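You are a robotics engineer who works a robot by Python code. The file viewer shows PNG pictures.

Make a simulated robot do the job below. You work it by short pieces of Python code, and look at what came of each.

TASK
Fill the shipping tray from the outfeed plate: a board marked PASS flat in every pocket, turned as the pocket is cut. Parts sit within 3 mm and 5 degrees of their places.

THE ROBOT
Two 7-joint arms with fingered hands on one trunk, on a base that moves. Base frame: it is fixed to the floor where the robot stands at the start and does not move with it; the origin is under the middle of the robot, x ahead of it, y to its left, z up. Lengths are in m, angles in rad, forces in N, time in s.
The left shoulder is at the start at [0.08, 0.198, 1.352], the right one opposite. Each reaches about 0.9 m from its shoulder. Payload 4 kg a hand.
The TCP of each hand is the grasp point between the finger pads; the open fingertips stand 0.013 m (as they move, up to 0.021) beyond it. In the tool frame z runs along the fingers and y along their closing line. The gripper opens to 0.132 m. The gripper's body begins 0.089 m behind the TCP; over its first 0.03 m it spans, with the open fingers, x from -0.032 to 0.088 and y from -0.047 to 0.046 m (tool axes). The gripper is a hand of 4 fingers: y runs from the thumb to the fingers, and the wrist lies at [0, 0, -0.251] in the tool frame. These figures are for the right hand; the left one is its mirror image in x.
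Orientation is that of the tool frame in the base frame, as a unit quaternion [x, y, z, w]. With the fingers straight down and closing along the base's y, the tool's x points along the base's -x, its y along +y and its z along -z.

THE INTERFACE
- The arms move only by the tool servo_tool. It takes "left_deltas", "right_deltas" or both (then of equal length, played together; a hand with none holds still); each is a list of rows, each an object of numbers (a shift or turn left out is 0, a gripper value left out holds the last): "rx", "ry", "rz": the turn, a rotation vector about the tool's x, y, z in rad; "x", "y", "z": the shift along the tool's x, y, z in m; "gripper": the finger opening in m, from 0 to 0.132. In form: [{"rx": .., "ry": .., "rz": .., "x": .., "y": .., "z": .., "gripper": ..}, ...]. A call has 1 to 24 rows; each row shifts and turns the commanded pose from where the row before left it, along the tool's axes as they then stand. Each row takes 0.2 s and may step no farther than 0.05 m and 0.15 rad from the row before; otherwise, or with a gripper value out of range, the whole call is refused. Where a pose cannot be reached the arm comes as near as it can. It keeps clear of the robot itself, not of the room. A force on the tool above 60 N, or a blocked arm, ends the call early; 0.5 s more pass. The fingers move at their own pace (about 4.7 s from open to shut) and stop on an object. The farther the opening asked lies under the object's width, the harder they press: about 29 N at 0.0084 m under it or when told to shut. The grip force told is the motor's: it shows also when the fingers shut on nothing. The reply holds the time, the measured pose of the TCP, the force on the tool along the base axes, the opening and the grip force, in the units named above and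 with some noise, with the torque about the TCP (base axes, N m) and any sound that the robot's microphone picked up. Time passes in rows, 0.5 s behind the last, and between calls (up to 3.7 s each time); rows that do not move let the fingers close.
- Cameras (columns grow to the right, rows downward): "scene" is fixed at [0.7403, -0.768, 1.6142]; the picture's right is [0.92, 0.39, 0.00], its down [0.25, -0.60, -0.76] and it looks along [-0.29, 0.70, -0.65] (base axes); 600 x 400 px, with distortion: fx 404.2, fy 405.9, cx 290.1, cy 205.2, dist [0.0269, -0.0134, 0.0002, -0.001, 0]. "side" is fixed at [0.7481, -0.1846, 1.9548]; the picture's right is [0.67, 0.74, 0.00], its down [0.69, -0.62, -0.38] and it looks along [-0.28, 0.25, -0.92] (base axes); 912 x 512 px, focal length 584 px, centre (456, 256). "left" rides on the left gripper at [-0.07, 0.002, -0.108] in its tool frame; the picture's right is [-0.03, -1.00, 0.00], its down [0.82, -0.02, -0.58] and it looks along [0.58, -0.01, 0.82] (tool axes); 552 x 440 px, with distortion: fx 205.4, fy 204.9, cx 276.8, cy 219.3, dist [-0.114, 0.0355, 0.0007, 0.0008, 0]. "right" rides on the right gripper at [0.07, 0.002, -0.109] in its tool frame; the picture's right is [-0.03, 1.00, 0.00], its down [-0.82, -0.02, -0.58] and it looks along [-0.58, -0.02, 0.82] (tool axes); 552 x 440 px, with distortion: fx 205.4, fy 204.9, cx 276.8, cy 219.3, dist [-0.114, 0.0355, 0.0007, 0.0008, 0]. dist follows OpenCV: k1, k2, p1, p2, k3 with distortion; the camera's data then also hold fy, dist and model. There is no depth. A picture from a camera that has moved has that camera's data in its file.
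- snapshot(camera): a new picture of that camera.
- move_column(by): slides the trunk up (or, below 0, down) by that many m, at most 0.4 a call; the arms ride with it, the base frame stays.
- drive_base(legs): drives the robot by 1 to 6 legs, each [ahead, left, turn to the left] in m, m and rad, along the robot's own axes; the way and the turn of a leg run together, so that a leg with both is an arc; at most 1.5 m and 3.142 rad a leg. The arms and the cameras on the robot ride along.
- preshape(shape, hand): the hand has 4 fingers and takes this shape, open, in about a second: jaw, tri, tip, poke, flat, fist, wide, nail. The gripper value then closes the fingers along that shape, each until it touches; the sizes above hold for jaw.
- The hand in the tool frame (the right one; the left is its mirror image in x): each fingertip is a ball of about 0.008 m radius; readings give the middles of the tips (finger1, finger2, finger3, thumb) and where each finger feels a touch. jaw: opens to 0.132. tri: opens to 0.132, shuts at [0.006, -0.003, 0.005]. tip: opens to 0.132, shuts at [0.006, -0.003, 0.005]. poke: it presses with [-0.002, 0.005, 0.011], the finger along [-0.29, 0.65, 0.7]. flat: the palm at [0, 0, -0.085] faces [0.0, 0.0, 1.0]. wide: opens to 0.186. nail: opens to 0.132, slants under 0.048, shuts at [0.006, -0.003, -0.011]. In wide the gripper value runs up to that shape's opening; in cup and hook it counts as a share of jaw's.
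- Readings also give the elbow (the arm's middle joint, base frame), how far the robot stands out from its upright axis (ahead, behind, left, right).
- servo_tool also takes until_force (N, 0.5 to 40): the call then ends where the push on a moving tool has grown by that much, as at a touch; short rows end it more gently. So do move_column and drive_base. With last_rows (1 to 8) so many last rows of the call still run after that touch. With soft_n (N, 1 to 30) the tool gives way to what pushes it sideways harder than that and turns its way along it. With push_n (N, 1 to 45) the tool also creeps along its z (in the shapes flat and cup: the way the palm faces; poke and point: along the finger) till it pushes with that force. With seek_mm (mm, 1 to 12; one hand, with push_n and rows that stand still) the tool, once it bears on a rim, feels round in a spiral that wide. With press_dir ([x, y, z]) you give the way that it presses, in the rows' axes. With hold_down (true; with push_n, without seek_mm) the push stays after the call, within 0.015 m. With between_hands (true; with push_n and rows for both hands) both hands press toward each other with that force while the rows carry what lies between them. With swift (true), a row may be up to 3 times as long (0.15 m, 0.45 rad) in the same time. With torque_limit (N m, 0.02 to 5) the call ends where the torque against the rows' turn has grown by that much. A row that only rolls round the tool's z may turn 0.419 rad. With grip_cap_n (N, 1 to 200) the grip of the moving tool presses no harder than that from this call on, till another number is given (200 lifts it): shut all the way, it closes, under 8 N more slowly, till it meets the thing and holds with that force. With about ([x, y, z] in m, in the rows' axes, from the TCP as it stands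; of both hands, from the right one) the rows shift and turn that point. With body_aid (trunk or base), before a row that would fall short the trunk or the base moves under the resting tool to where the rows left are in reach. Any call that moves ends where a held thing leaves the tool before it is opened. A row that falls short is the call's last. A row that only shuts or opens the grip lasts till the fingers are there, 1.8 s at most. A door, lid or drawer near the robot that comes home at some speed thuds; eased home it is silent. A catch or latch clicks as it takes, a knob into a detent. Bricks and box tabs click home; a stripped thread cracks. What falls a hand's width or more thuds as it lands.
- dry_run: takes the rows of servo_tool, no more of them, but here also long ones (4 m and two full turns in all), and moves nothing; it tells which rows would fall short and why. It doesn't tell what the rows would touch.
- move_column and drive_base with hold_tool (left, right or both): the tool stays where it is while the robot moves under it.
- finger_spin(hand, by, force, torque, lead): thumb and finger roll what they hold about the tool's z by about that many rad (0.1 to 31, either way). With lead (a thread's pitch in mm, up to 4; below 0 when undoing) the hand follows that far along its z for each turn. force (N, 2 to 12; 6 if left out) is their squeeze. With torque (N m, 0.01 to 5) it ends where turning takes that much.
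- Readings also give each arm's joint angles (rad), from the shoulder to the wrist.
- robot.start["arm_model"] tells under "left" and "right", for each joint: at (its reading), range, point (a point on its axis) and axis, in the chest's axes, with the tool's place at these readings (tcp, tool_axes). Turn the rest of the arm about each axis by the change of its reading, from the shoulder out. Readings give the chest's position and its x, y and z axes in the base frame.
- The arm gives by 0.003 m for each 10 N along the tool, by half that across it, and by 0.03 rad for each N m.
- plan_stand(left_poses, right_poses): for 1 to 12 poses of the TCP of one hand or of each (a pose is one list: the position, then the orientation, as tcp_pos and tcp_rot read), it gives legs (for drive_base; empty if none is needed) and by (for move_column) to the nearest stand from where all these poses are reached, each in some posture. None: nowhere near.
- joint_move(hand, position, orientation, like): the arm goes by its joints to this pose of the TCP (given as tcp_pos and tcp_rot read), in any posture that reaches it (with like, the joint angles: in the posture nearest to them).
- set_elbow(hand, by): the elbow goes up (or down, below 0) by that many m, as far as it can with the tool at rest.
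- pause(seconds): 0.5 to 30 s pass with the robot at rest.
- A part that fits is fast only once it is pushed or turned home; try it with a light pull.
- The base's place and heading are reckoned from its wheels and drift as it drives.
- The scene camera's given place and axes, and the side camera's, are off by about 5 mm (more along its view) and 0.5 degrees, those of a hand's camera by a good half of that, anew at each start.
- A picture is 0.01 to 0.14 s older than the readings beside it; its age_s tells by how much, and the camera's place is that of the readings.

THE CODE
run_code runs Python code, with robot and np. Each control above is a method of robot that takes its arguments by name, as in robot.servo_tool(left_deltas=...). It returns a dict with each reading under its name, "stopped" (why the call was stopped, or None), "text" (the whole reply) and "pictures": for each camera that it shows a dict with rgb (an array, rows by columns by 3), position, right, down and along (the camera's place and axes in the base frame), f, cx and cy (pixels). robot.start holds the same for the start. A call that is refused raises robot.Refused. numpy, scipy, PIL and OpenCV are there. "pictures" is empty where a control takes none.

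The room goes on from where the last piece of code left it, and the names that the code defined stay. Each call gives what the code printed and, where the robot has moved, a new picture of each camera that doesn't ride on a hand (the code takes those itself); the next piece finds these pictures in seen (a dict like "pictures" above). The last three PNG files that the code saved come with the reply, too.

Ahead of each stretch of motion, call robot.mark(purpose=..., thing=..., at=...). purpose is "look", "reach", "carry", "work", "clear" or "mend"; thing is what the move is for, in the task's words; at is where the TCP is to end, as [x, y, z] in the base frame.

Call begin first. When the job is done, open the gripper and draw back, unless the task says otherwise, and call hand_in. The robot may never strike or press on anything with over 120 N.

Request:
begin()

```text
The code runs in /workdir/runs/start0.
time_s: 0.0
left_tcp_pos: [0.3597, 0.1475, 0.988]
left_tcp_rot: [0.0, 1.0, 0.0, 0.001]
left_wrist_force: [0.5, -0.3, 0.0]
left_ft_torque: [-0.01, -0.02, -0.01]
left_width: 0.1317
left_grip_force: 0.0
left_shape: jaw
left_fingertips: [[-0.0184, 0.0737, 0.0052], [0.0175, 0.075, 0.0042], [0.0181, -0.0748, 0.0049], [-0.0179, -0.0734, 0.0052]]
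left_joint angles: [-0.173, -0.983, 1.616, 1.367, 2.026, 2.66, -2.513]
left_elbow: [0.0683, 0.2002, 1.1459]
right_tcp_pos: [0.4823, -0.5144, 0.9862]
right_tcp_rot: [0.0, 1.0, 0.001, 0.0]
right_wrist_force: [-0.3, 1.4, 0.3]
right_ft_torque: [-0.02, -0.01, 0.0]
right_width: 0.1321
right_grip_force: 0.1
right_shape: jaw
right_fingertips: [[0.0174, 0.0735, 0.0049], [-0.0179, 0.0744, 0.0051], [-0.0174, -0.0739, 0.0048], [0.0182, -0.074, 0.0049]]
right_joint angles: [0.667, 0.41, 0.527, 1.119, 1.864, 2.843, -0.375]
right_elbow: [0.2551, -0.3352, 1.1286]
trunk travel left (down, up): [-0.762, 0.078]
robot x, y, heading: [-0.0007, 0.0011, -0.002]
stands out: [0.541, 0.275, 0.282, 0.597]
chest position: [0.0027, -0.0018, 1.3508]
chest axes: [[1.0, 0.0, -0.0017], [0.0, 1.0, 0.001], [0.0017, -0.001, 1.0]]
at 0 s; pictures: scene, side
```

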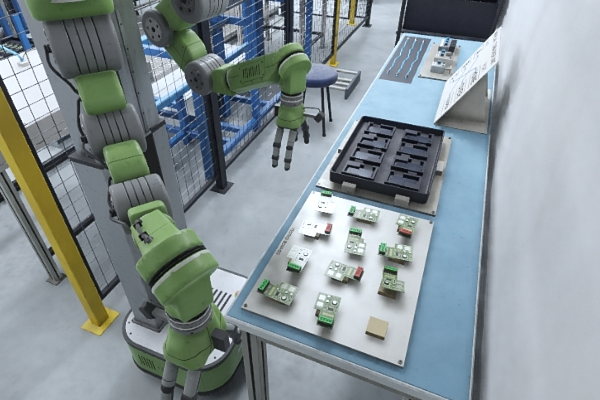

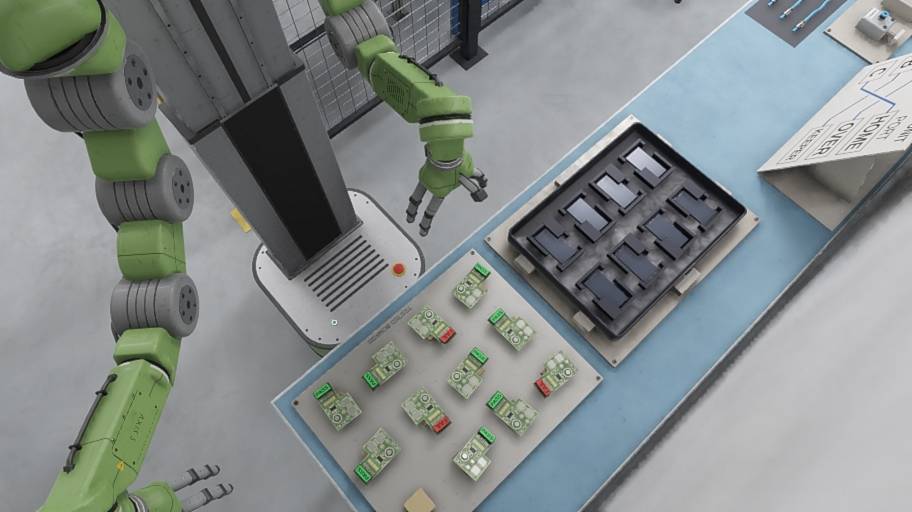

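```python
import cv2, json
from PIL import Image
print(robot.start.keys())
print(robot.start['arm_model'])
P=robot.start['pictures']
for k,v in P.items():
    print(k,{a:b for a,b in v.items() if a!='rgb'})
s=P['side']['rgb']
def save(img,name,scale=1,crop=None):
    if crop: img=img[crop[1]:crop[3],crop[0]:crop[2]]
    if scale!=1: img=cv2.resize(img,None,fx=scale,fy=scale,interpolation=cv2.INTER_CUBIC)
    Image.fromarray(np.clip(img,0,255).astype(np.uint8)).save(name)
save(s,'a.png',4,(280,240,620,512))
save(s,'b.png',4,(470,100,780,380))
```

```text
dict_keys(['stopped', 'text', 'time_s', 'left_tcp_pos', 'left_tcp_rot', 'left_wrist_force', 'left_ft_torque', 'left_width', 'left_grip_force', 'left_shape', 'left_fingertips', 'left_joint angles', 'left_elbow', 'right_tcp_pos', 'right_tcp_rot', 'right_wrist_force', 'right_ft_torque', 'right_width', 'right_grip_force', 'right_shape', 'right_fingertips', 'right_joint angles', 'right_elbow', 'trunk travel left (down, up)', 'robot x, y, heading', 'stands out', 'chest position', 'chest axes', 'pictures', 'arm_model'])
{'left': {'at': [-0.17244, -0.98314, 1.61617, 1.36624, 2.0272, 2.66023, -2.51293], 'range': [[-1.8675, 1.8675], [-1.15192, 2.16421], [-0.45379, 1.65806], [0.03491, 2.56563], [-2.86234, 2.86234], [-2.86234, 2.86234], [-3.00197, 3.00197]], 'point': [[0.0776, 0.199, 0.1001], [0.0777, 0.1989, 0.0001], [-0.0598, 0.2228, -0.0933], [0.0669, 0.2006, -0.2072], [0.1691, 0.1828, -0.1992], [0.3549, 0.1505, -0.1127], [0.3551, 0.1504, -0.1827]], 'axis': [[-0.0017, 0.001, 1.0], [-0.1716, -0.9852, 0.0007], [-0.1716, -0.9852, 0.0007], [-0.1716, -0.9852, 0.0007], [-0.8955, 0.1557, -0.417], [-0.7017, 0.5099, 0.4976], [-0.0026, 0.0013, 1.0]], 'slides': [False, False, False, False, False, False, False], 'tcp': [0.3556, 0.1502, -0.364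], 'tool_axes': [[-1.0, 0.0, -0.0026], [0.0, 1.0, -0.0013], [0.0026, -0.0013, -1.0]]}, 'right': {'at': [0.66672, 0.41085, 0.52779, 1.11841, 1.86331, 2.84314, -0.37437], 'range': [[-1.8675, 1.8675], [-1.15192, 2.16421], [-0.45379, 1.65806], [0.03491, 2.56563], [-2.86234, 2.86234], [-2.86234, 2.86234], [-3.00197, 3.00197]], 'point': [[0.0776, -0.1961, 0.1005], [0.0777, -0.1962, 0.0005], [0.1307, -0.2378, -0.1534], [0.254, -0.3348, -0.2233], [0.3351, -0.3986, -0.2093], [0.479, -0.5119, -0.112], [0.4792, -0.512, -0.182]], 'axis': [[0.0017, -0.001, -1.0], [-0.6184, -0.7858, -0.0002], [-0.6184, -0.7858, -0.0002], [-0.6184, -0.7858, -0.0002], [0.694, -0.5463, 0.4689], [0.8072, -0.3173, -0.4977], [0.0026, -0.0011, -1.0]], 'slides': [False, False, False, False, False, False, False], 'tcp': [0.4797, -0.5122, -0.3633], 'tool_axes': [[-1.0, 0.0001, -0.0026], [0.0001, 1.0, -0.0011], [0.0026, -0.0011, -1.0]]}}
scene {'position': array([ 0.7403, -0.768 ,  1.6142]), 'right': array([0.9229, 0.385 , 0.    ]), 'down': array([ 0.2489, -0.5968, -0.7628]), 'along': array([-0.2936,  0.704 , -0.6466]), 'f': 404.2, 'cx': 290.1, 'cy': 205.2, 'fy': 405.9, 'dist': array([ 0.0269, -0.0134,  0.0002, -0.001 ,  0.    ]), 'model': 'radial', 'age_s': 0.035}
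right {'position': array([ 0.4137, -0.5145,  1.092 ]), 'right': array([0.0259, 0.9997, 0.0025]), 'down': array([ 0.8163, -0.0227,  0.5772]), 'along': array([ 0.577 , -0.0129, -0.8167]), 'f': 205.4, 'cx': 276.8, 'cy': 219.3, 'fy': 204.9, 'dist': array([-0.114 ,  0.0355,  0.0007,  0.0008,  0.    ]), 'model': 'radial', 'age_s': 0.043}
left {'position': array([0.4277, 0.148 , 1.0948]), 'right': array([ 2.450e-02, -9.997e-01, -4.000e-04]), 'down': array([-0.8161, -0.0203,  0.5777]), 'along': array([-0.5775, -0.0138, -0.8162]), 'f': 205.4, 'cx': 276.8, 'cy': 219.3, 'fy': 204.9, 'dist': array([-0.114 ,  0.0355,  0.0007,  0.0008,  0.    ]), 'model': 'radial', 'age_s': 0.051}
side {'position': array([ 0.7481, -0.1846,  1.9548]), 'right': array([0.6687, 0.7435, 0.    ]), 'down': array([ 0.6874, -0.6183, -0.3811]), 'along': array([-0.2833,  0.2548, -0.9245]), 'f': 583.6, 'cx': 456.0, 'cy': 256.0, 'age_s': 0.047}
at 0 s; pictures: a.png, b.png
```

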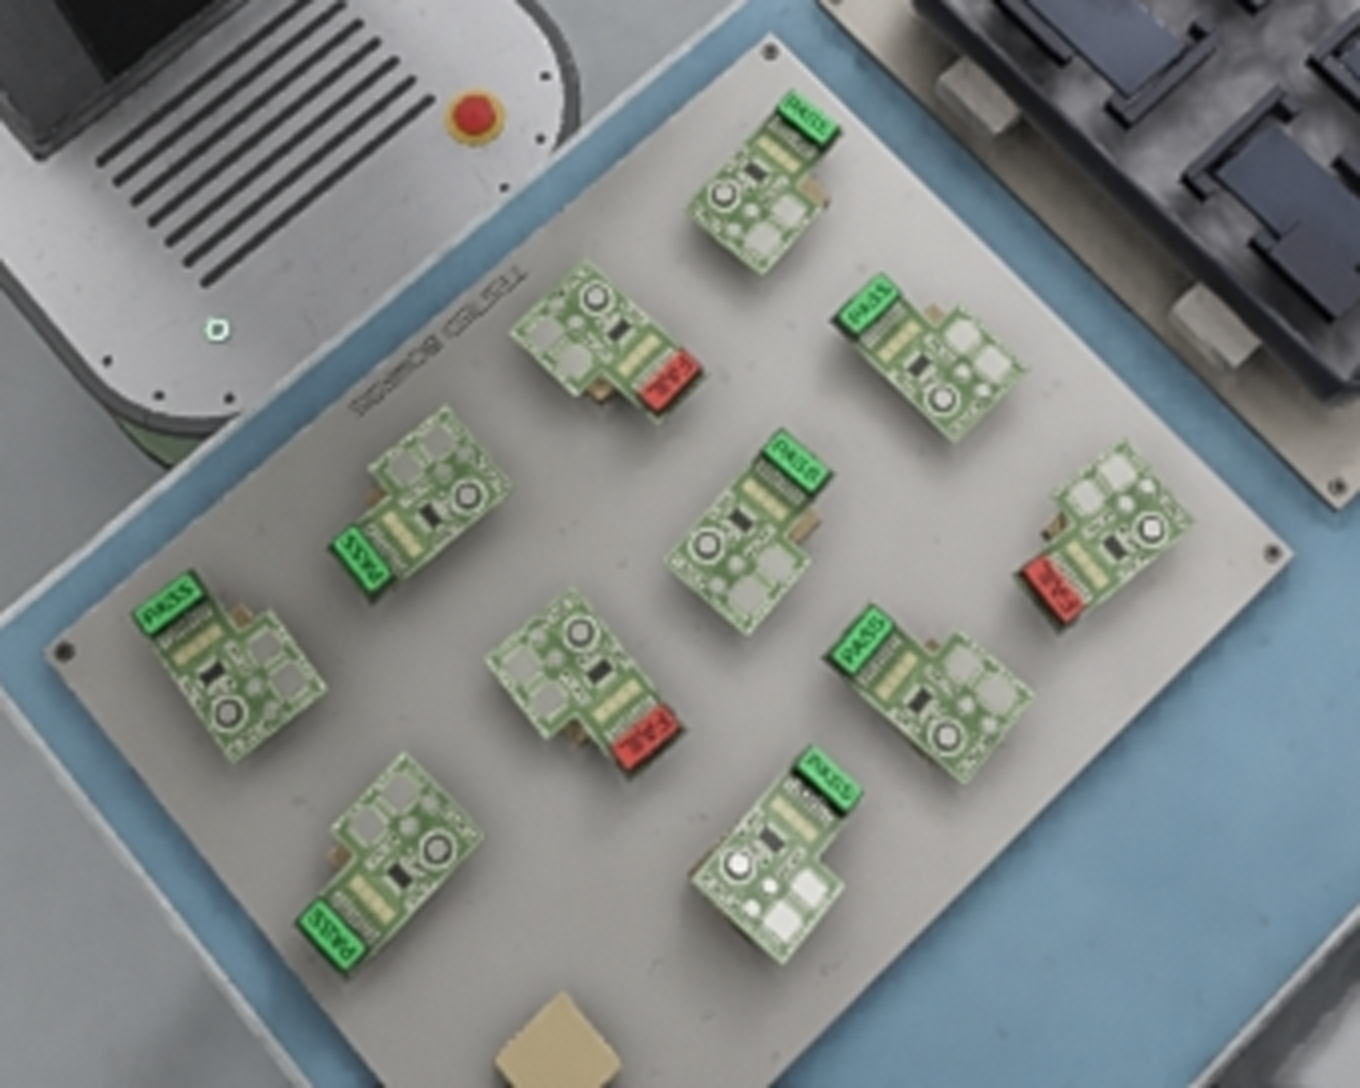

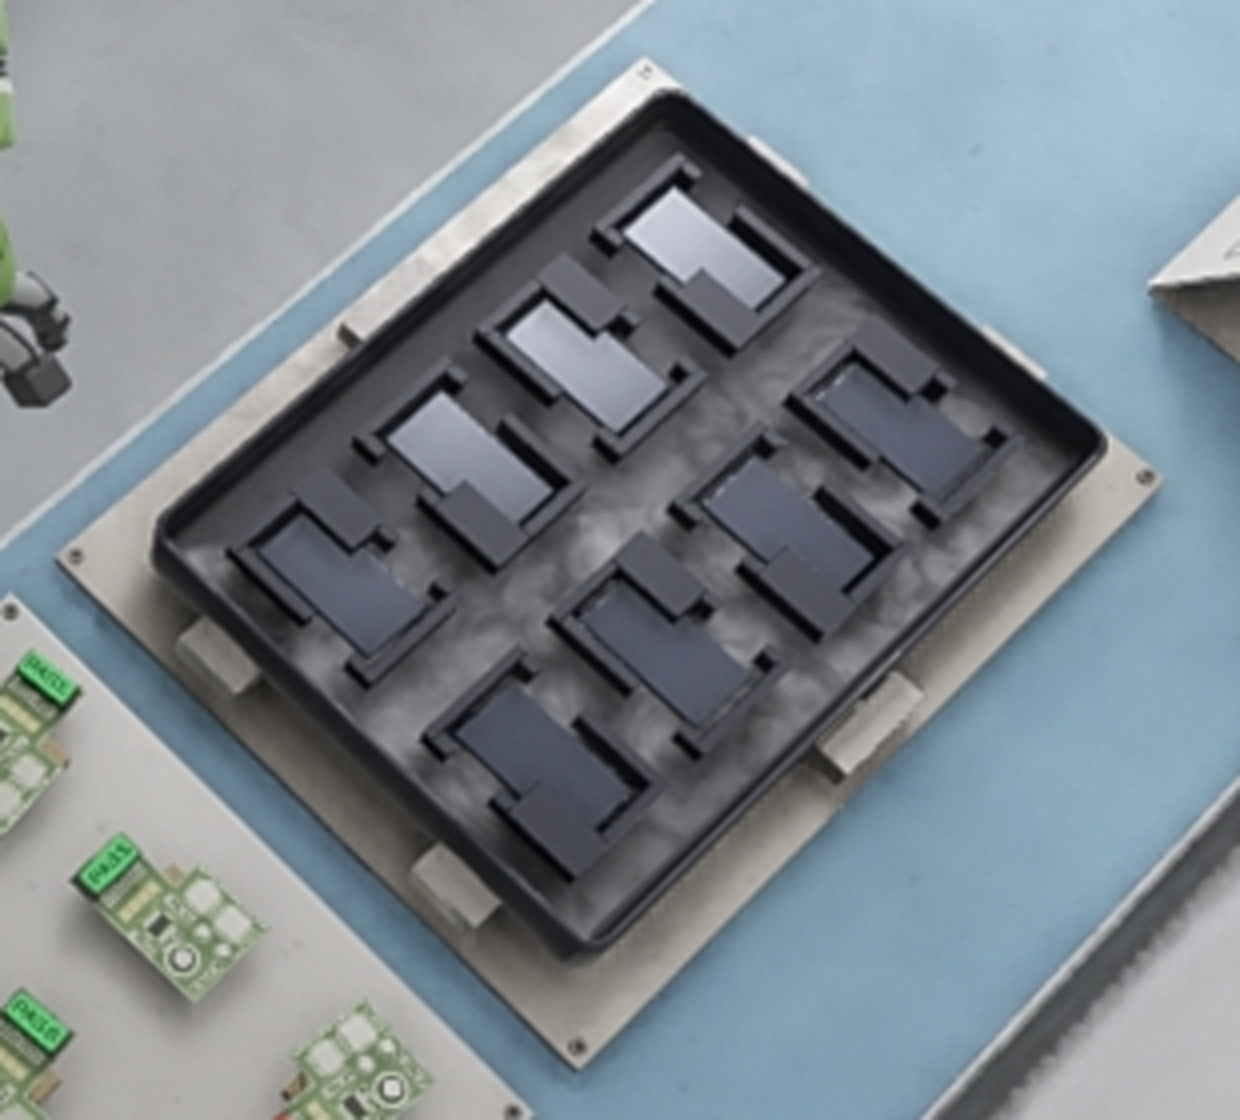

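```python
import time
def snap(cam,n=1):
    ims=[];
    for i in range(n):
        r=robot.snapshot(camera=cam)
        p=r['pictures'][cam]
        ims.append(p['rgb'].astype(np.float32))
    p=dict(p); p['rgb']=np.mean(ims,0); p['r']={k:v for k,v in r.items() if k!='pictures'}
    return p
t=time.time()
S0=snap('side',8); C0=snap('scene',8); R0=snap('right',4); L0=snap('left',4)
print(time.time()-t, S0['r'])
save(C0['rgb'],'a.png',4,(220,100,490,390))
save(R0['rgb'],'b.png',2)
save(L0['rgb'],'c.png',2)
```

```text
19.705509185791016 {'stopped': None, 'text': 'taken', 'taken': ''}
at 0 s; pictures: a.png, b.png, c.png
```

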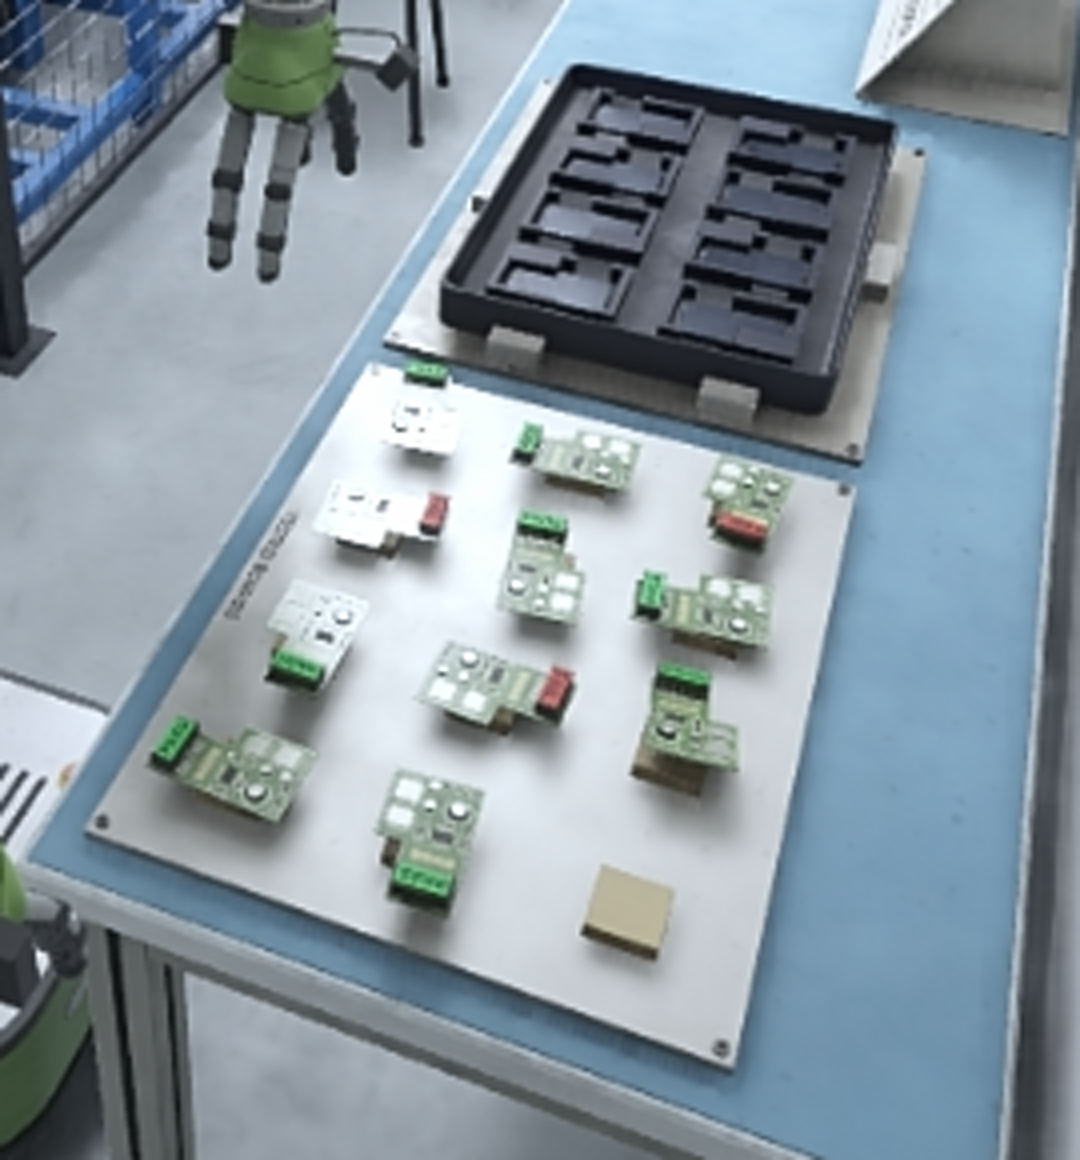

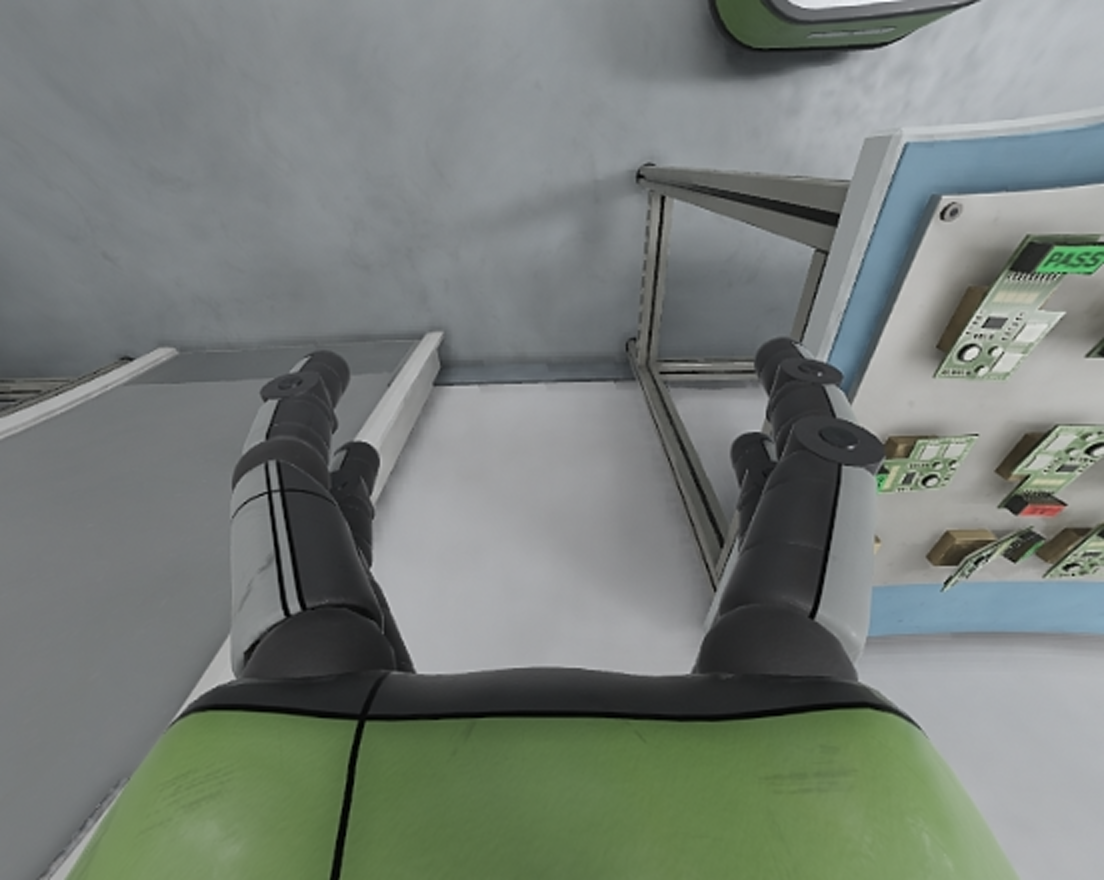

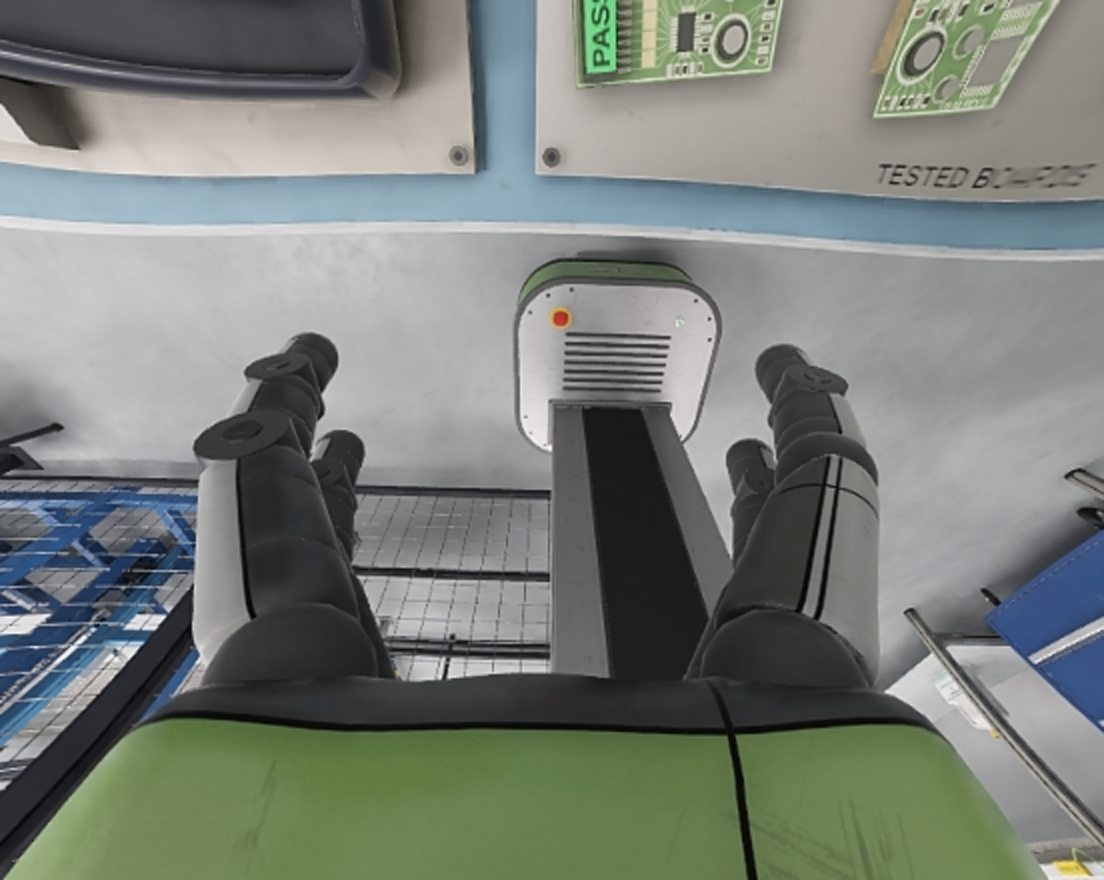

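```python
save(R0['rgb'],'a.png',7,(410,90,552,310))
save(C0['rgb'],'b.png',9,(310,230,430,360))
save(S0['rgb'],'c.png',9,(430,380,560,500))
```

```text
at 0 s; pictures: a.png, b.png, c.png
```

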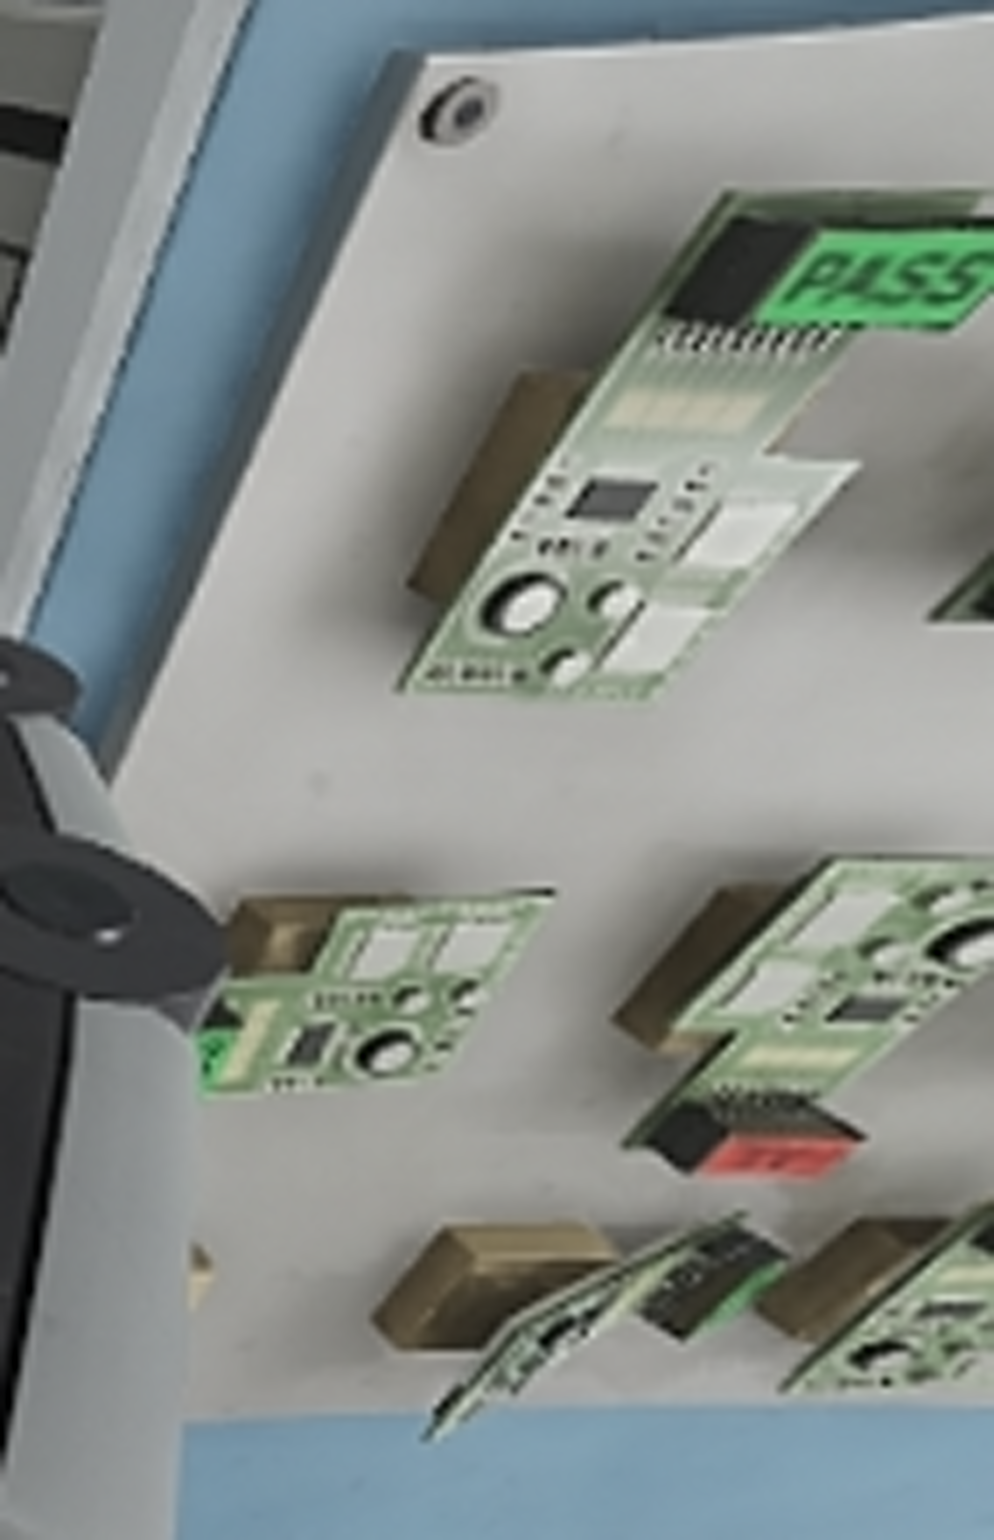

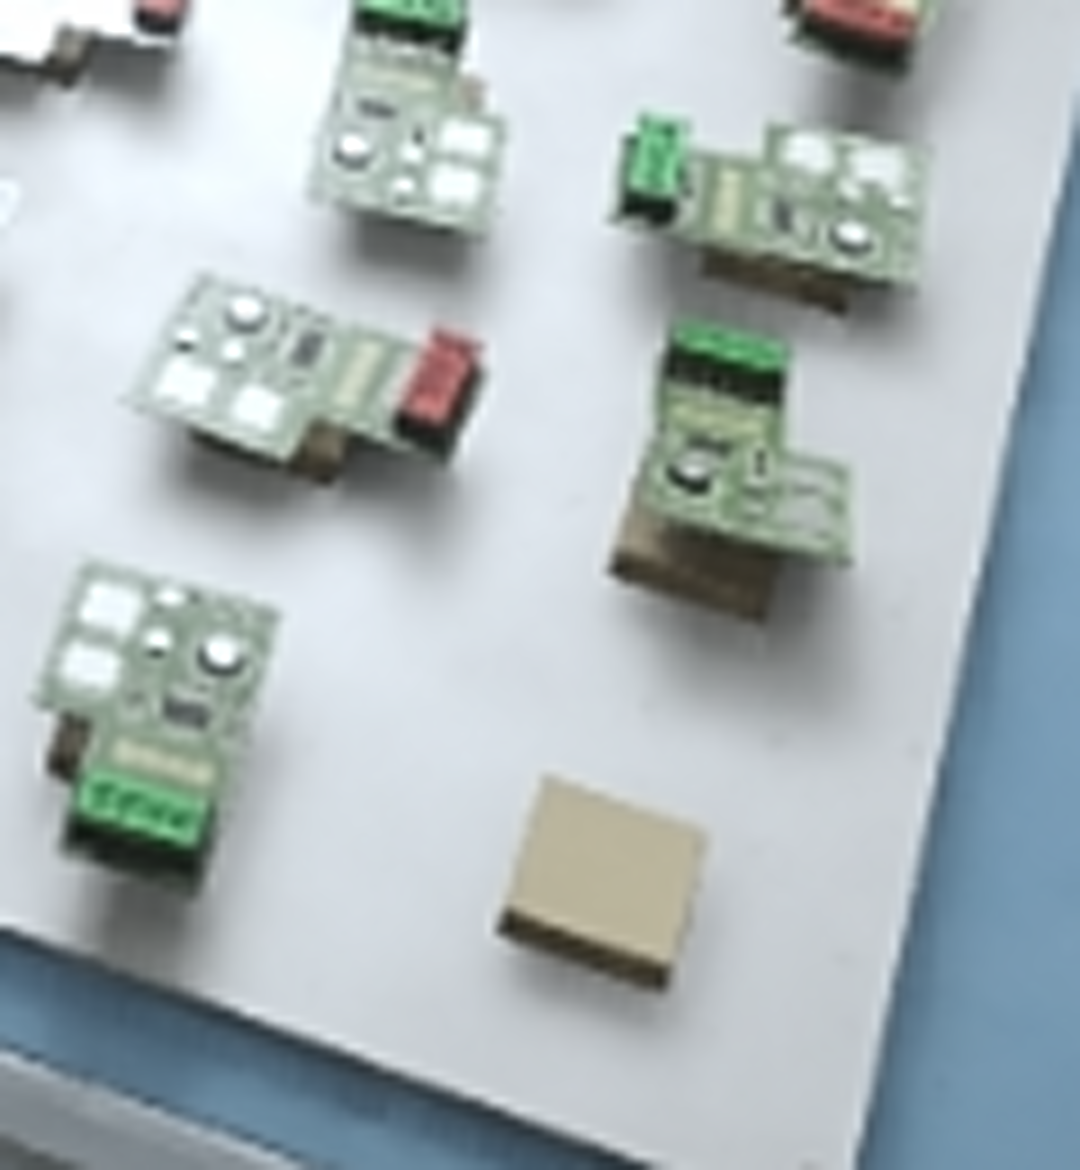

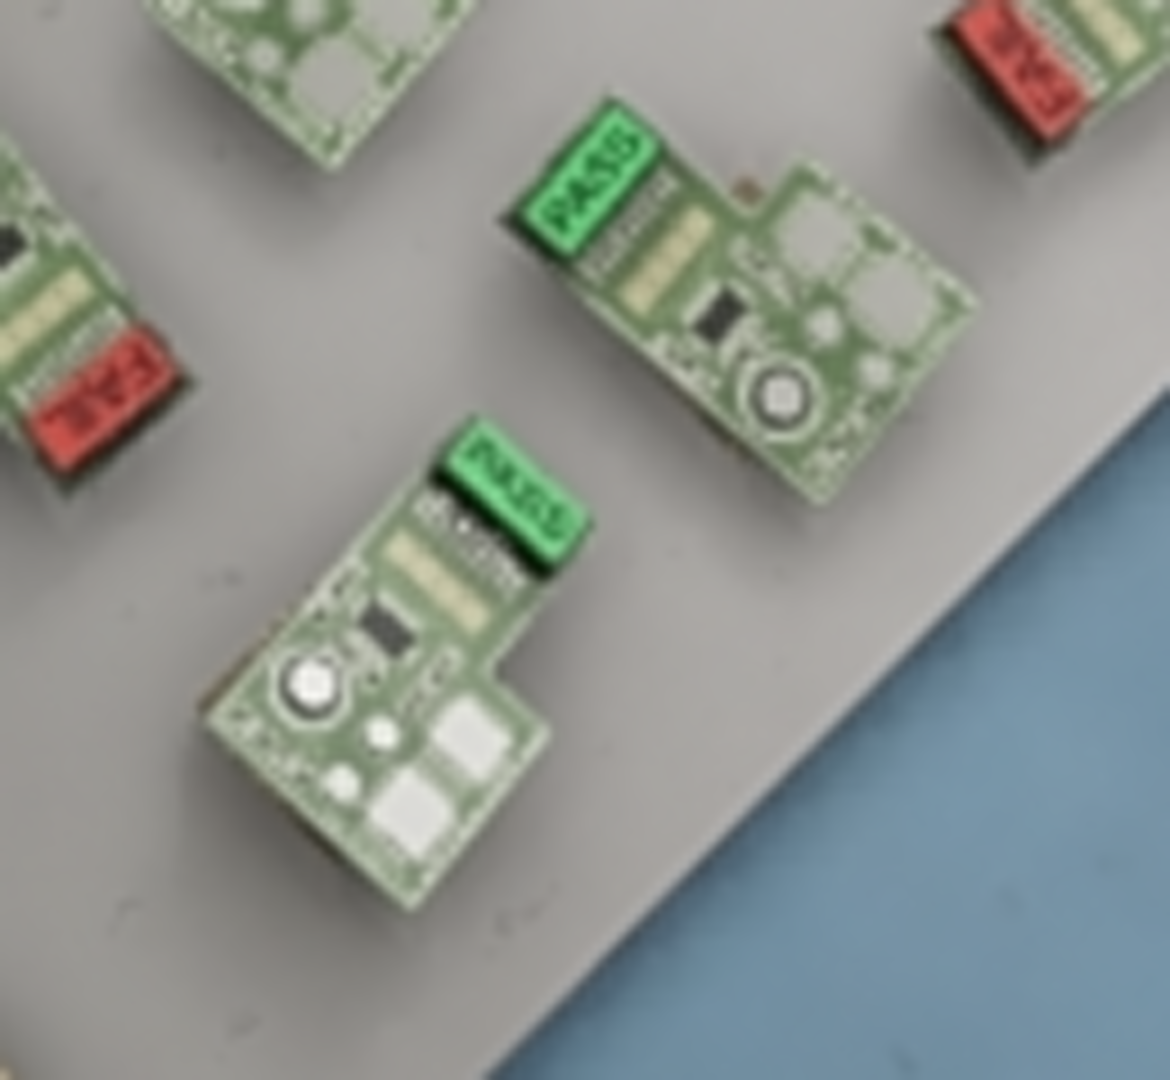

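```python
from scipy.spatial.transform import Rotation as Rot
from scipy.optimize import least_squares
def camR(p):
    M=np.array([p['right'],p['down'],p['along']],float)
    u,_,vt=np.linalg.svd(M); return u@vt
def proj(p,X):
    X=np.asarray(X,float); sh=X.shape[:-1]; X=X.reshape(-1,3)
    c=(X-p['position'])@camR(p).T
    x=c[:,0]/c[:,2]; y=c[:,1]/c[:,2]
    if 'dist' in p:
        k1,k2,p1,p2,k3=p['dist']; r2=x*x+y*y; rad=1+k1*r2+k2*r2*r2+k3*r2**3
        x,y=x*rad+2*p1*x*y+p2*(r2+2*x*x), y*rad+p1*(r2+2*y*y)+2*p2*x*y
    return np.stack([p['f']*x+p['cx'],p.get('fy',p['f'])*y+p['cy']],-1).reshape(*sh,2)
def ray(p,uv):
    uv=np.asarray(uv,float).reshape(-1,2)
    xd=(uv[:,0]-p['cx'])/p['f']; yd=(uv[:,1]-p['cy'])/p.get('fy',p['f'])
    x,y=xd.copy(),yd.copy()
    if 'dist' in p:
        k1,k2,p1,p2,k3=p['dist']
        for i in range(60):
            r2=x*x+y*y; rad=1+k1*r2+k2*r2*r2+k3*r2**3
            x=0.5*x+0.5*(xd-(2*p1*x*y+p2*(r2+2*x*x)))/rad; y=0.5*y+0.5*(yd-(p1*(r2+2*y*y)+2*p2*x*y))/rad
    d=np.stack([x,y,np.ones_like(x)],-1)@camR(p)
    return d/np.linalg.norm(d,axis=1,keepdims=True)
def onz(p,uv,z):
    d=ray(p,uv); t=(z-p['position'][2])/d[:,2]
    return p['position']+d*t[:,None]
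def tri(obs):
    A=np.zeros((3,3)); b=np.zeros(3)
    for p,uv in obs:
        d=ray(p,uv)[0]; M=np.eye(3)-np.outer(d,d); A+=M; b+=M@p['position']
    X=np.linalg.solve(A,b)
    return X,[np.round(proj(p,X)-uv,1) for p,uv in obs]
def ortho(p,z,x0,x1,y0,y1,res=0.0005,interp=cv2.INTER_CUBIC):
    # image: right = +x, up = +y
    xs=np.arange(x0,x1,res); ys=np.arange(y1,y0,-res)
    X,Y=np.meshgrid(xs,ys)
    uv=proj(p,np.stack([X,Y,np.full_like(X,z)],-1)).astype(np.float32)
    return cv2.remap(p['rgb'].astype(np.float32),uv[...,0],uv[...,1],interp)
def unz(u,v,s,x0,y0): return np.array([(u+0.5)/s-0.5+x0,(v+0.5)/s-0.5+y0])
np.set_printoptions(precision=4,suppress=True,linewidth=160)
scr={
 'p_nl':[(S0,unz(770,51,4,280,240)),(C0,unz(375,371,4,220,100)),(L0,unz(551,157,2,0,0))],
 'p_nr':[(S0,unz(64,652,4,280,240)),(C0,unz(102,821,4,220,100)),(R0,unz(467,112,7,410,90))],
 'p_fl':[(S0,unz(1272,553,4,280,240)),(C0,unz(844,490,4,220,100))],
 't_nr':[(S0,unz(75,556,4,470,100)),(C0,unz(399,336,4,220,100)),(L0,unz(458,155,2,0,0))],
 't_fr':[(S0,unz(577,1046,4,470,100)),(C0,unz(853,449,4,220,100))],
 't_fl':[(S0,unz(1146,477,4,470,100)),(C0,unz(919,153,4,220,100))],
}
for k,o in scr.items(): print(k,*tri(o))
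```

```text
p_nl [0.4301 0.1501 0.8482] [array([1.5, 1.8]), array([-1.3, -0.6]), array([-0.2,  0.6])]
p_nr [ 0.4337 -0.298   0.8553] [array([0.7, 1.3]), array([-0.4, -0.6]), array([ 0.7, -1.5])]
p_fl [0.7776 0.1536 0.8451] [array([1.7, 1.9]), array([-1.7, -0.5])]
t_nr [0.4311 0.197  0.849 ] [array([2.2, 1.7]), array([-1.8, -0.6]), array([ 0.5, -0.1])]
t_fr [0.777  0.2001 0.8454] [array([1.9, 2. ]), array([-1.8, -0.5])]
t_fl [0.7753 0.6541 0.8383] [array([2.4, 2.1]), array([-1.8, -0.4])]
at 0 s; pictures: none, as the robot has not moved
```

```python
def grid(img,x0,y1,res,step=0.05):
    img=np.clip(img,0,255).astype(np.uint8).copy(); H,W=img.shape[:2]
    for x in np.arange(np.ceil(x0/step)*step,x0+W*res,step):
        u=int(round((x-x0)/res)); cv2.line(img,(u,0),(u,12),(255,255,0),1); cv2.putText(img,'%.3f'%x,(u+2,22),0,0.4,(255,255,0),1)
        for y in np.arange(np.floor(y1/step)*step,y1-H*res,-step):
            v=int(round((y1-y)/res)); cv2.drawMarker(img,(u,v),(255,255,0),0,5,1)
    for y in np.arange(np.floor(y1/step)*step,y1-H*res,-step):
        v=int(round((y1-y)/res)); cv2.line(img,(0,v),(12,v),(255,255,0),1); cv2.putText(img,'%.3f'%y,(2,v-3),0,0.4,(255,255,0),1)
    return img
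save(grid(ortho(S0,0.865,0.40,0.81,-0.33,0.18,0.0004),0.40,0.18,0.0004),'a.png')
g=lambda im,gm=0.6:255*(np.clip(im,0,255)/255)**gm
save(grid(g(ortho(S0,0.87,0.40,0.81,0.17,0.68,0.0004)),0.40,0.68,0.0004),'b.png')
save(g(C0['rgb']),'c.png',9,(315,108,455,215))
```

```text
at 0 s; pictures: a.png, b.png, c.png
```

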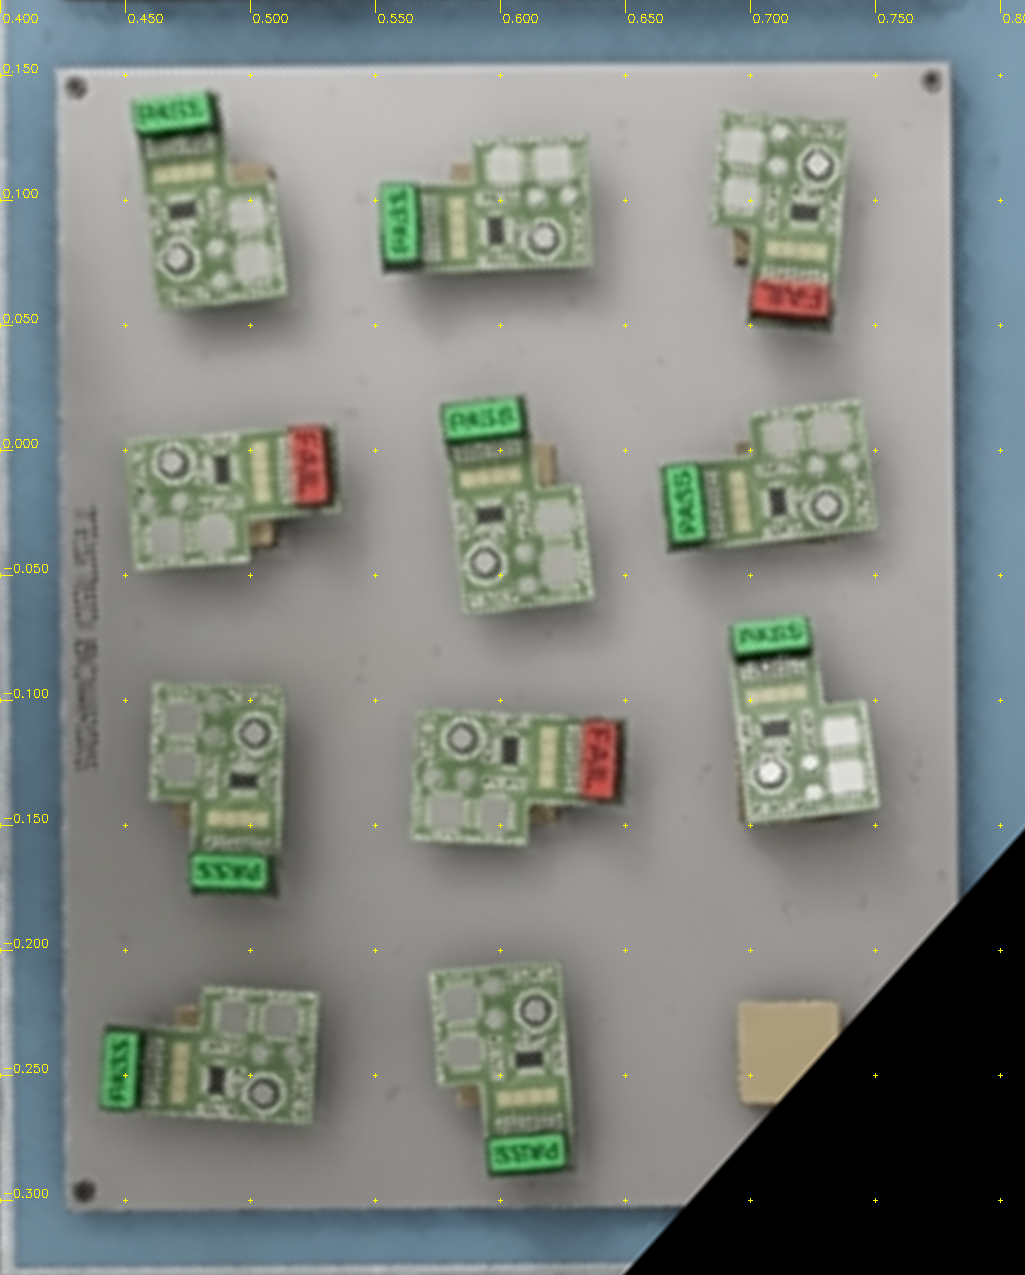

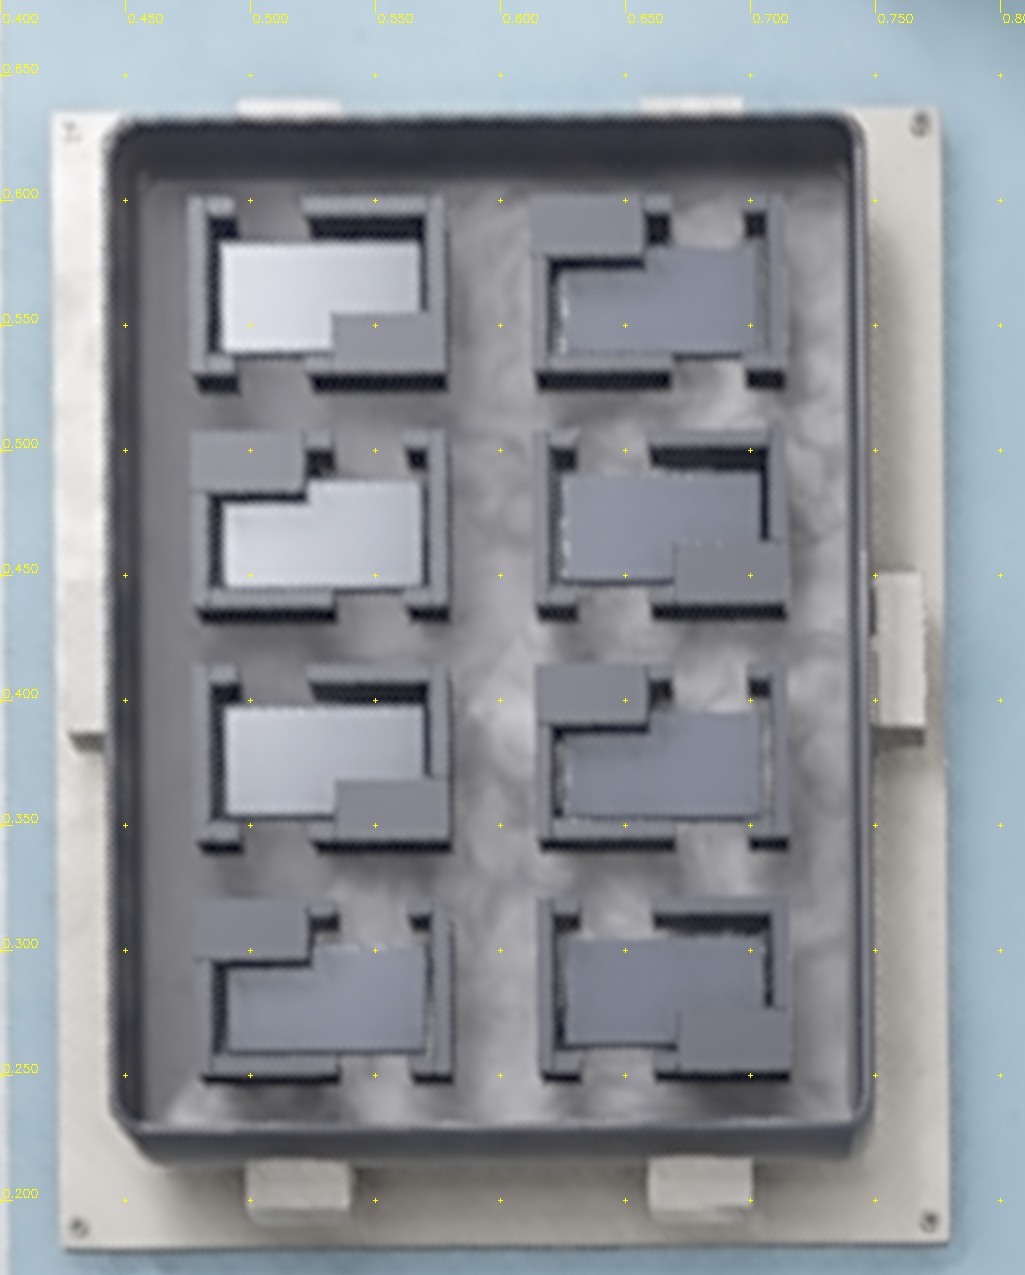

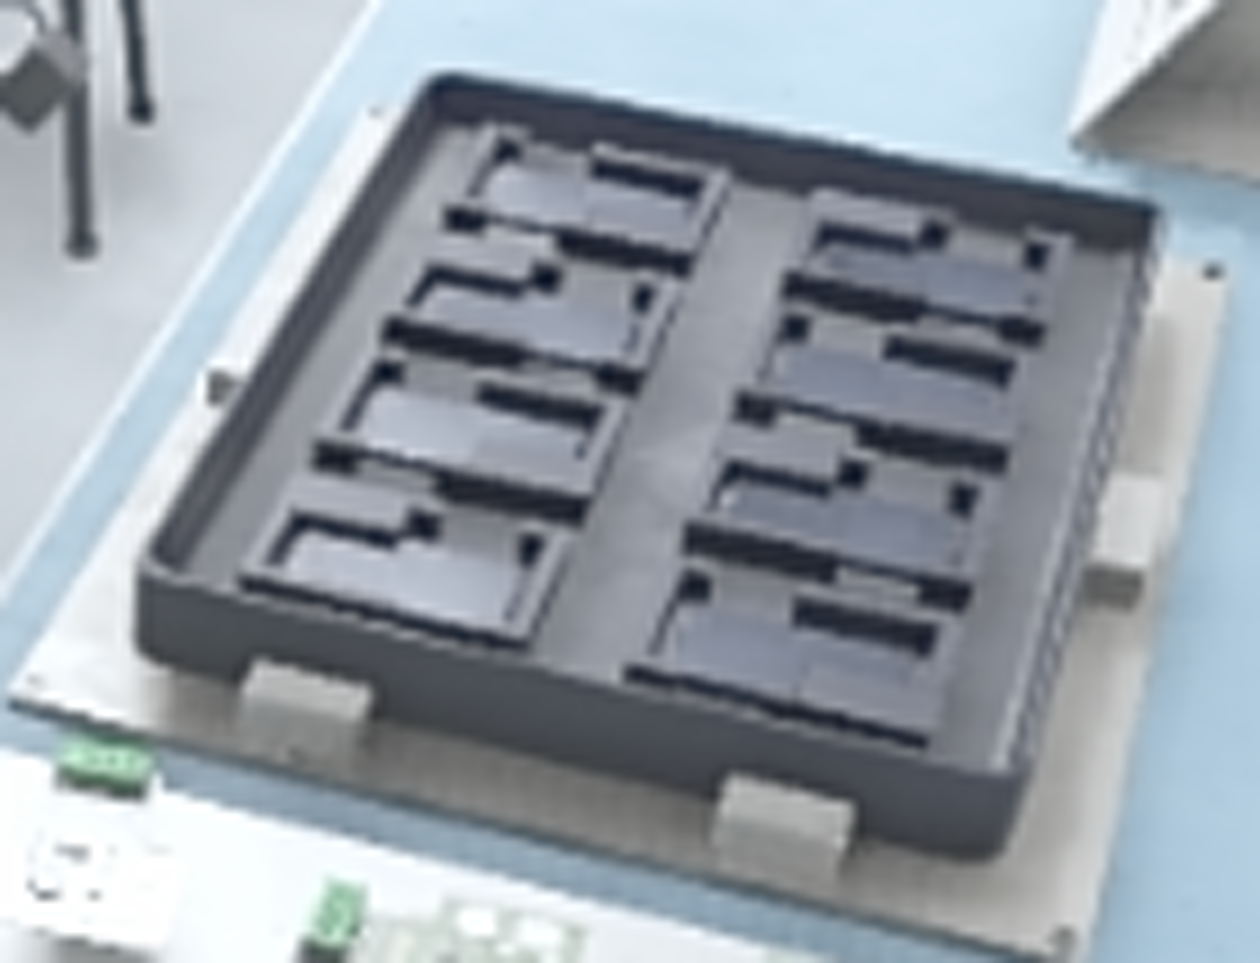

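```python
AM=robot.start['arm_model']
def fk(q,hand='left',pts=False):
    m=AM[hand]; R=np.eye(3); t=np.zeros(3); P=[]
    for i in range(7):
        a=np.array(m['axis'][i]); a/=np.linalg.norm(a); p=np.array(m['point'][i])
        P.append(R@p+t)
        Ri=Rot.from_rotvec(a*(q[i]-m['at'][i])).as_matrix()
        t=R@(p-Ri@p)+t; R=R@Ri
    T=R@np.array(m['tcp'])+t; A=R@np.array(m['tool_axes']).T
    return (T,A,np.array(P)) if pts else (T,A)
def Rdown(yaw): return (Rot.from_euler('z',yaw)*Rot.from_quat([0,1,0,0])).as_matrix()
def pose7(p,R): return [float(v) for v in p]+[float(v) for v in Rot.from_matrix(R).as_quat()]
# rough grasp points (centre of wide part), direction to connector (deg)
B={'A':(0.487,0.083,97),'B':(0.612,0.099,182),'C':(0.609,-0.040,97),'D':(0.725,-0.009,187),'E':(0.487,-0.118,268),'F':(0.723,-0.125,97),'G':(0.503,-0.242,177),'H':(0.600,-0.229,274)}
K={'n1':(0.551,0.287,180),'n2':(0.510,0.381,0),'n3':(0.549,0.475,180),'n4':(0.508,0.569,0),'f1':(0.646,0.288,0),'f2':(0.685,0.382,180),'f3':(0.645,0.476,0),'f4':(0.683,0.570,180)}
for nm,D in (('B',B),('K',K)):
    ps=[pose7([v[0],v[1],0.875],Rdown(np.radians(v[2]))) for v in D.values()]
    r=robot.plan_stand(left_poses=ps); print(nm,r['text'])
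ps=[pose7([v[0],v[1],0.875],Rdown(np.radians(v[2]))) for v in [B[k] for k in 'ADFGH']+[K[k] for k in ('n1','n2','n4','f2','f3','f4')]]
print(robot.plan_stand(left_poses=ps))
```

```text
B legs: [[0.15, -0.15, 0.0], [0.0, 0.0, -0.262]]
by: 0.0
K legs: [[0.225, 0.15, 0.0]]
by: 0.0
{'stopped': None, 'text': 'legs: [[0.3, 0.0, 0.0], [0.0, 0.0, -0.262]]\nby: 0.0', 'legs': [[0.3, 0.0, 0.0], [0.0, 0.0, -0.262]], 'by': 0.0, 'pictures': {}}
at 0 s; pictures: scene, side
```

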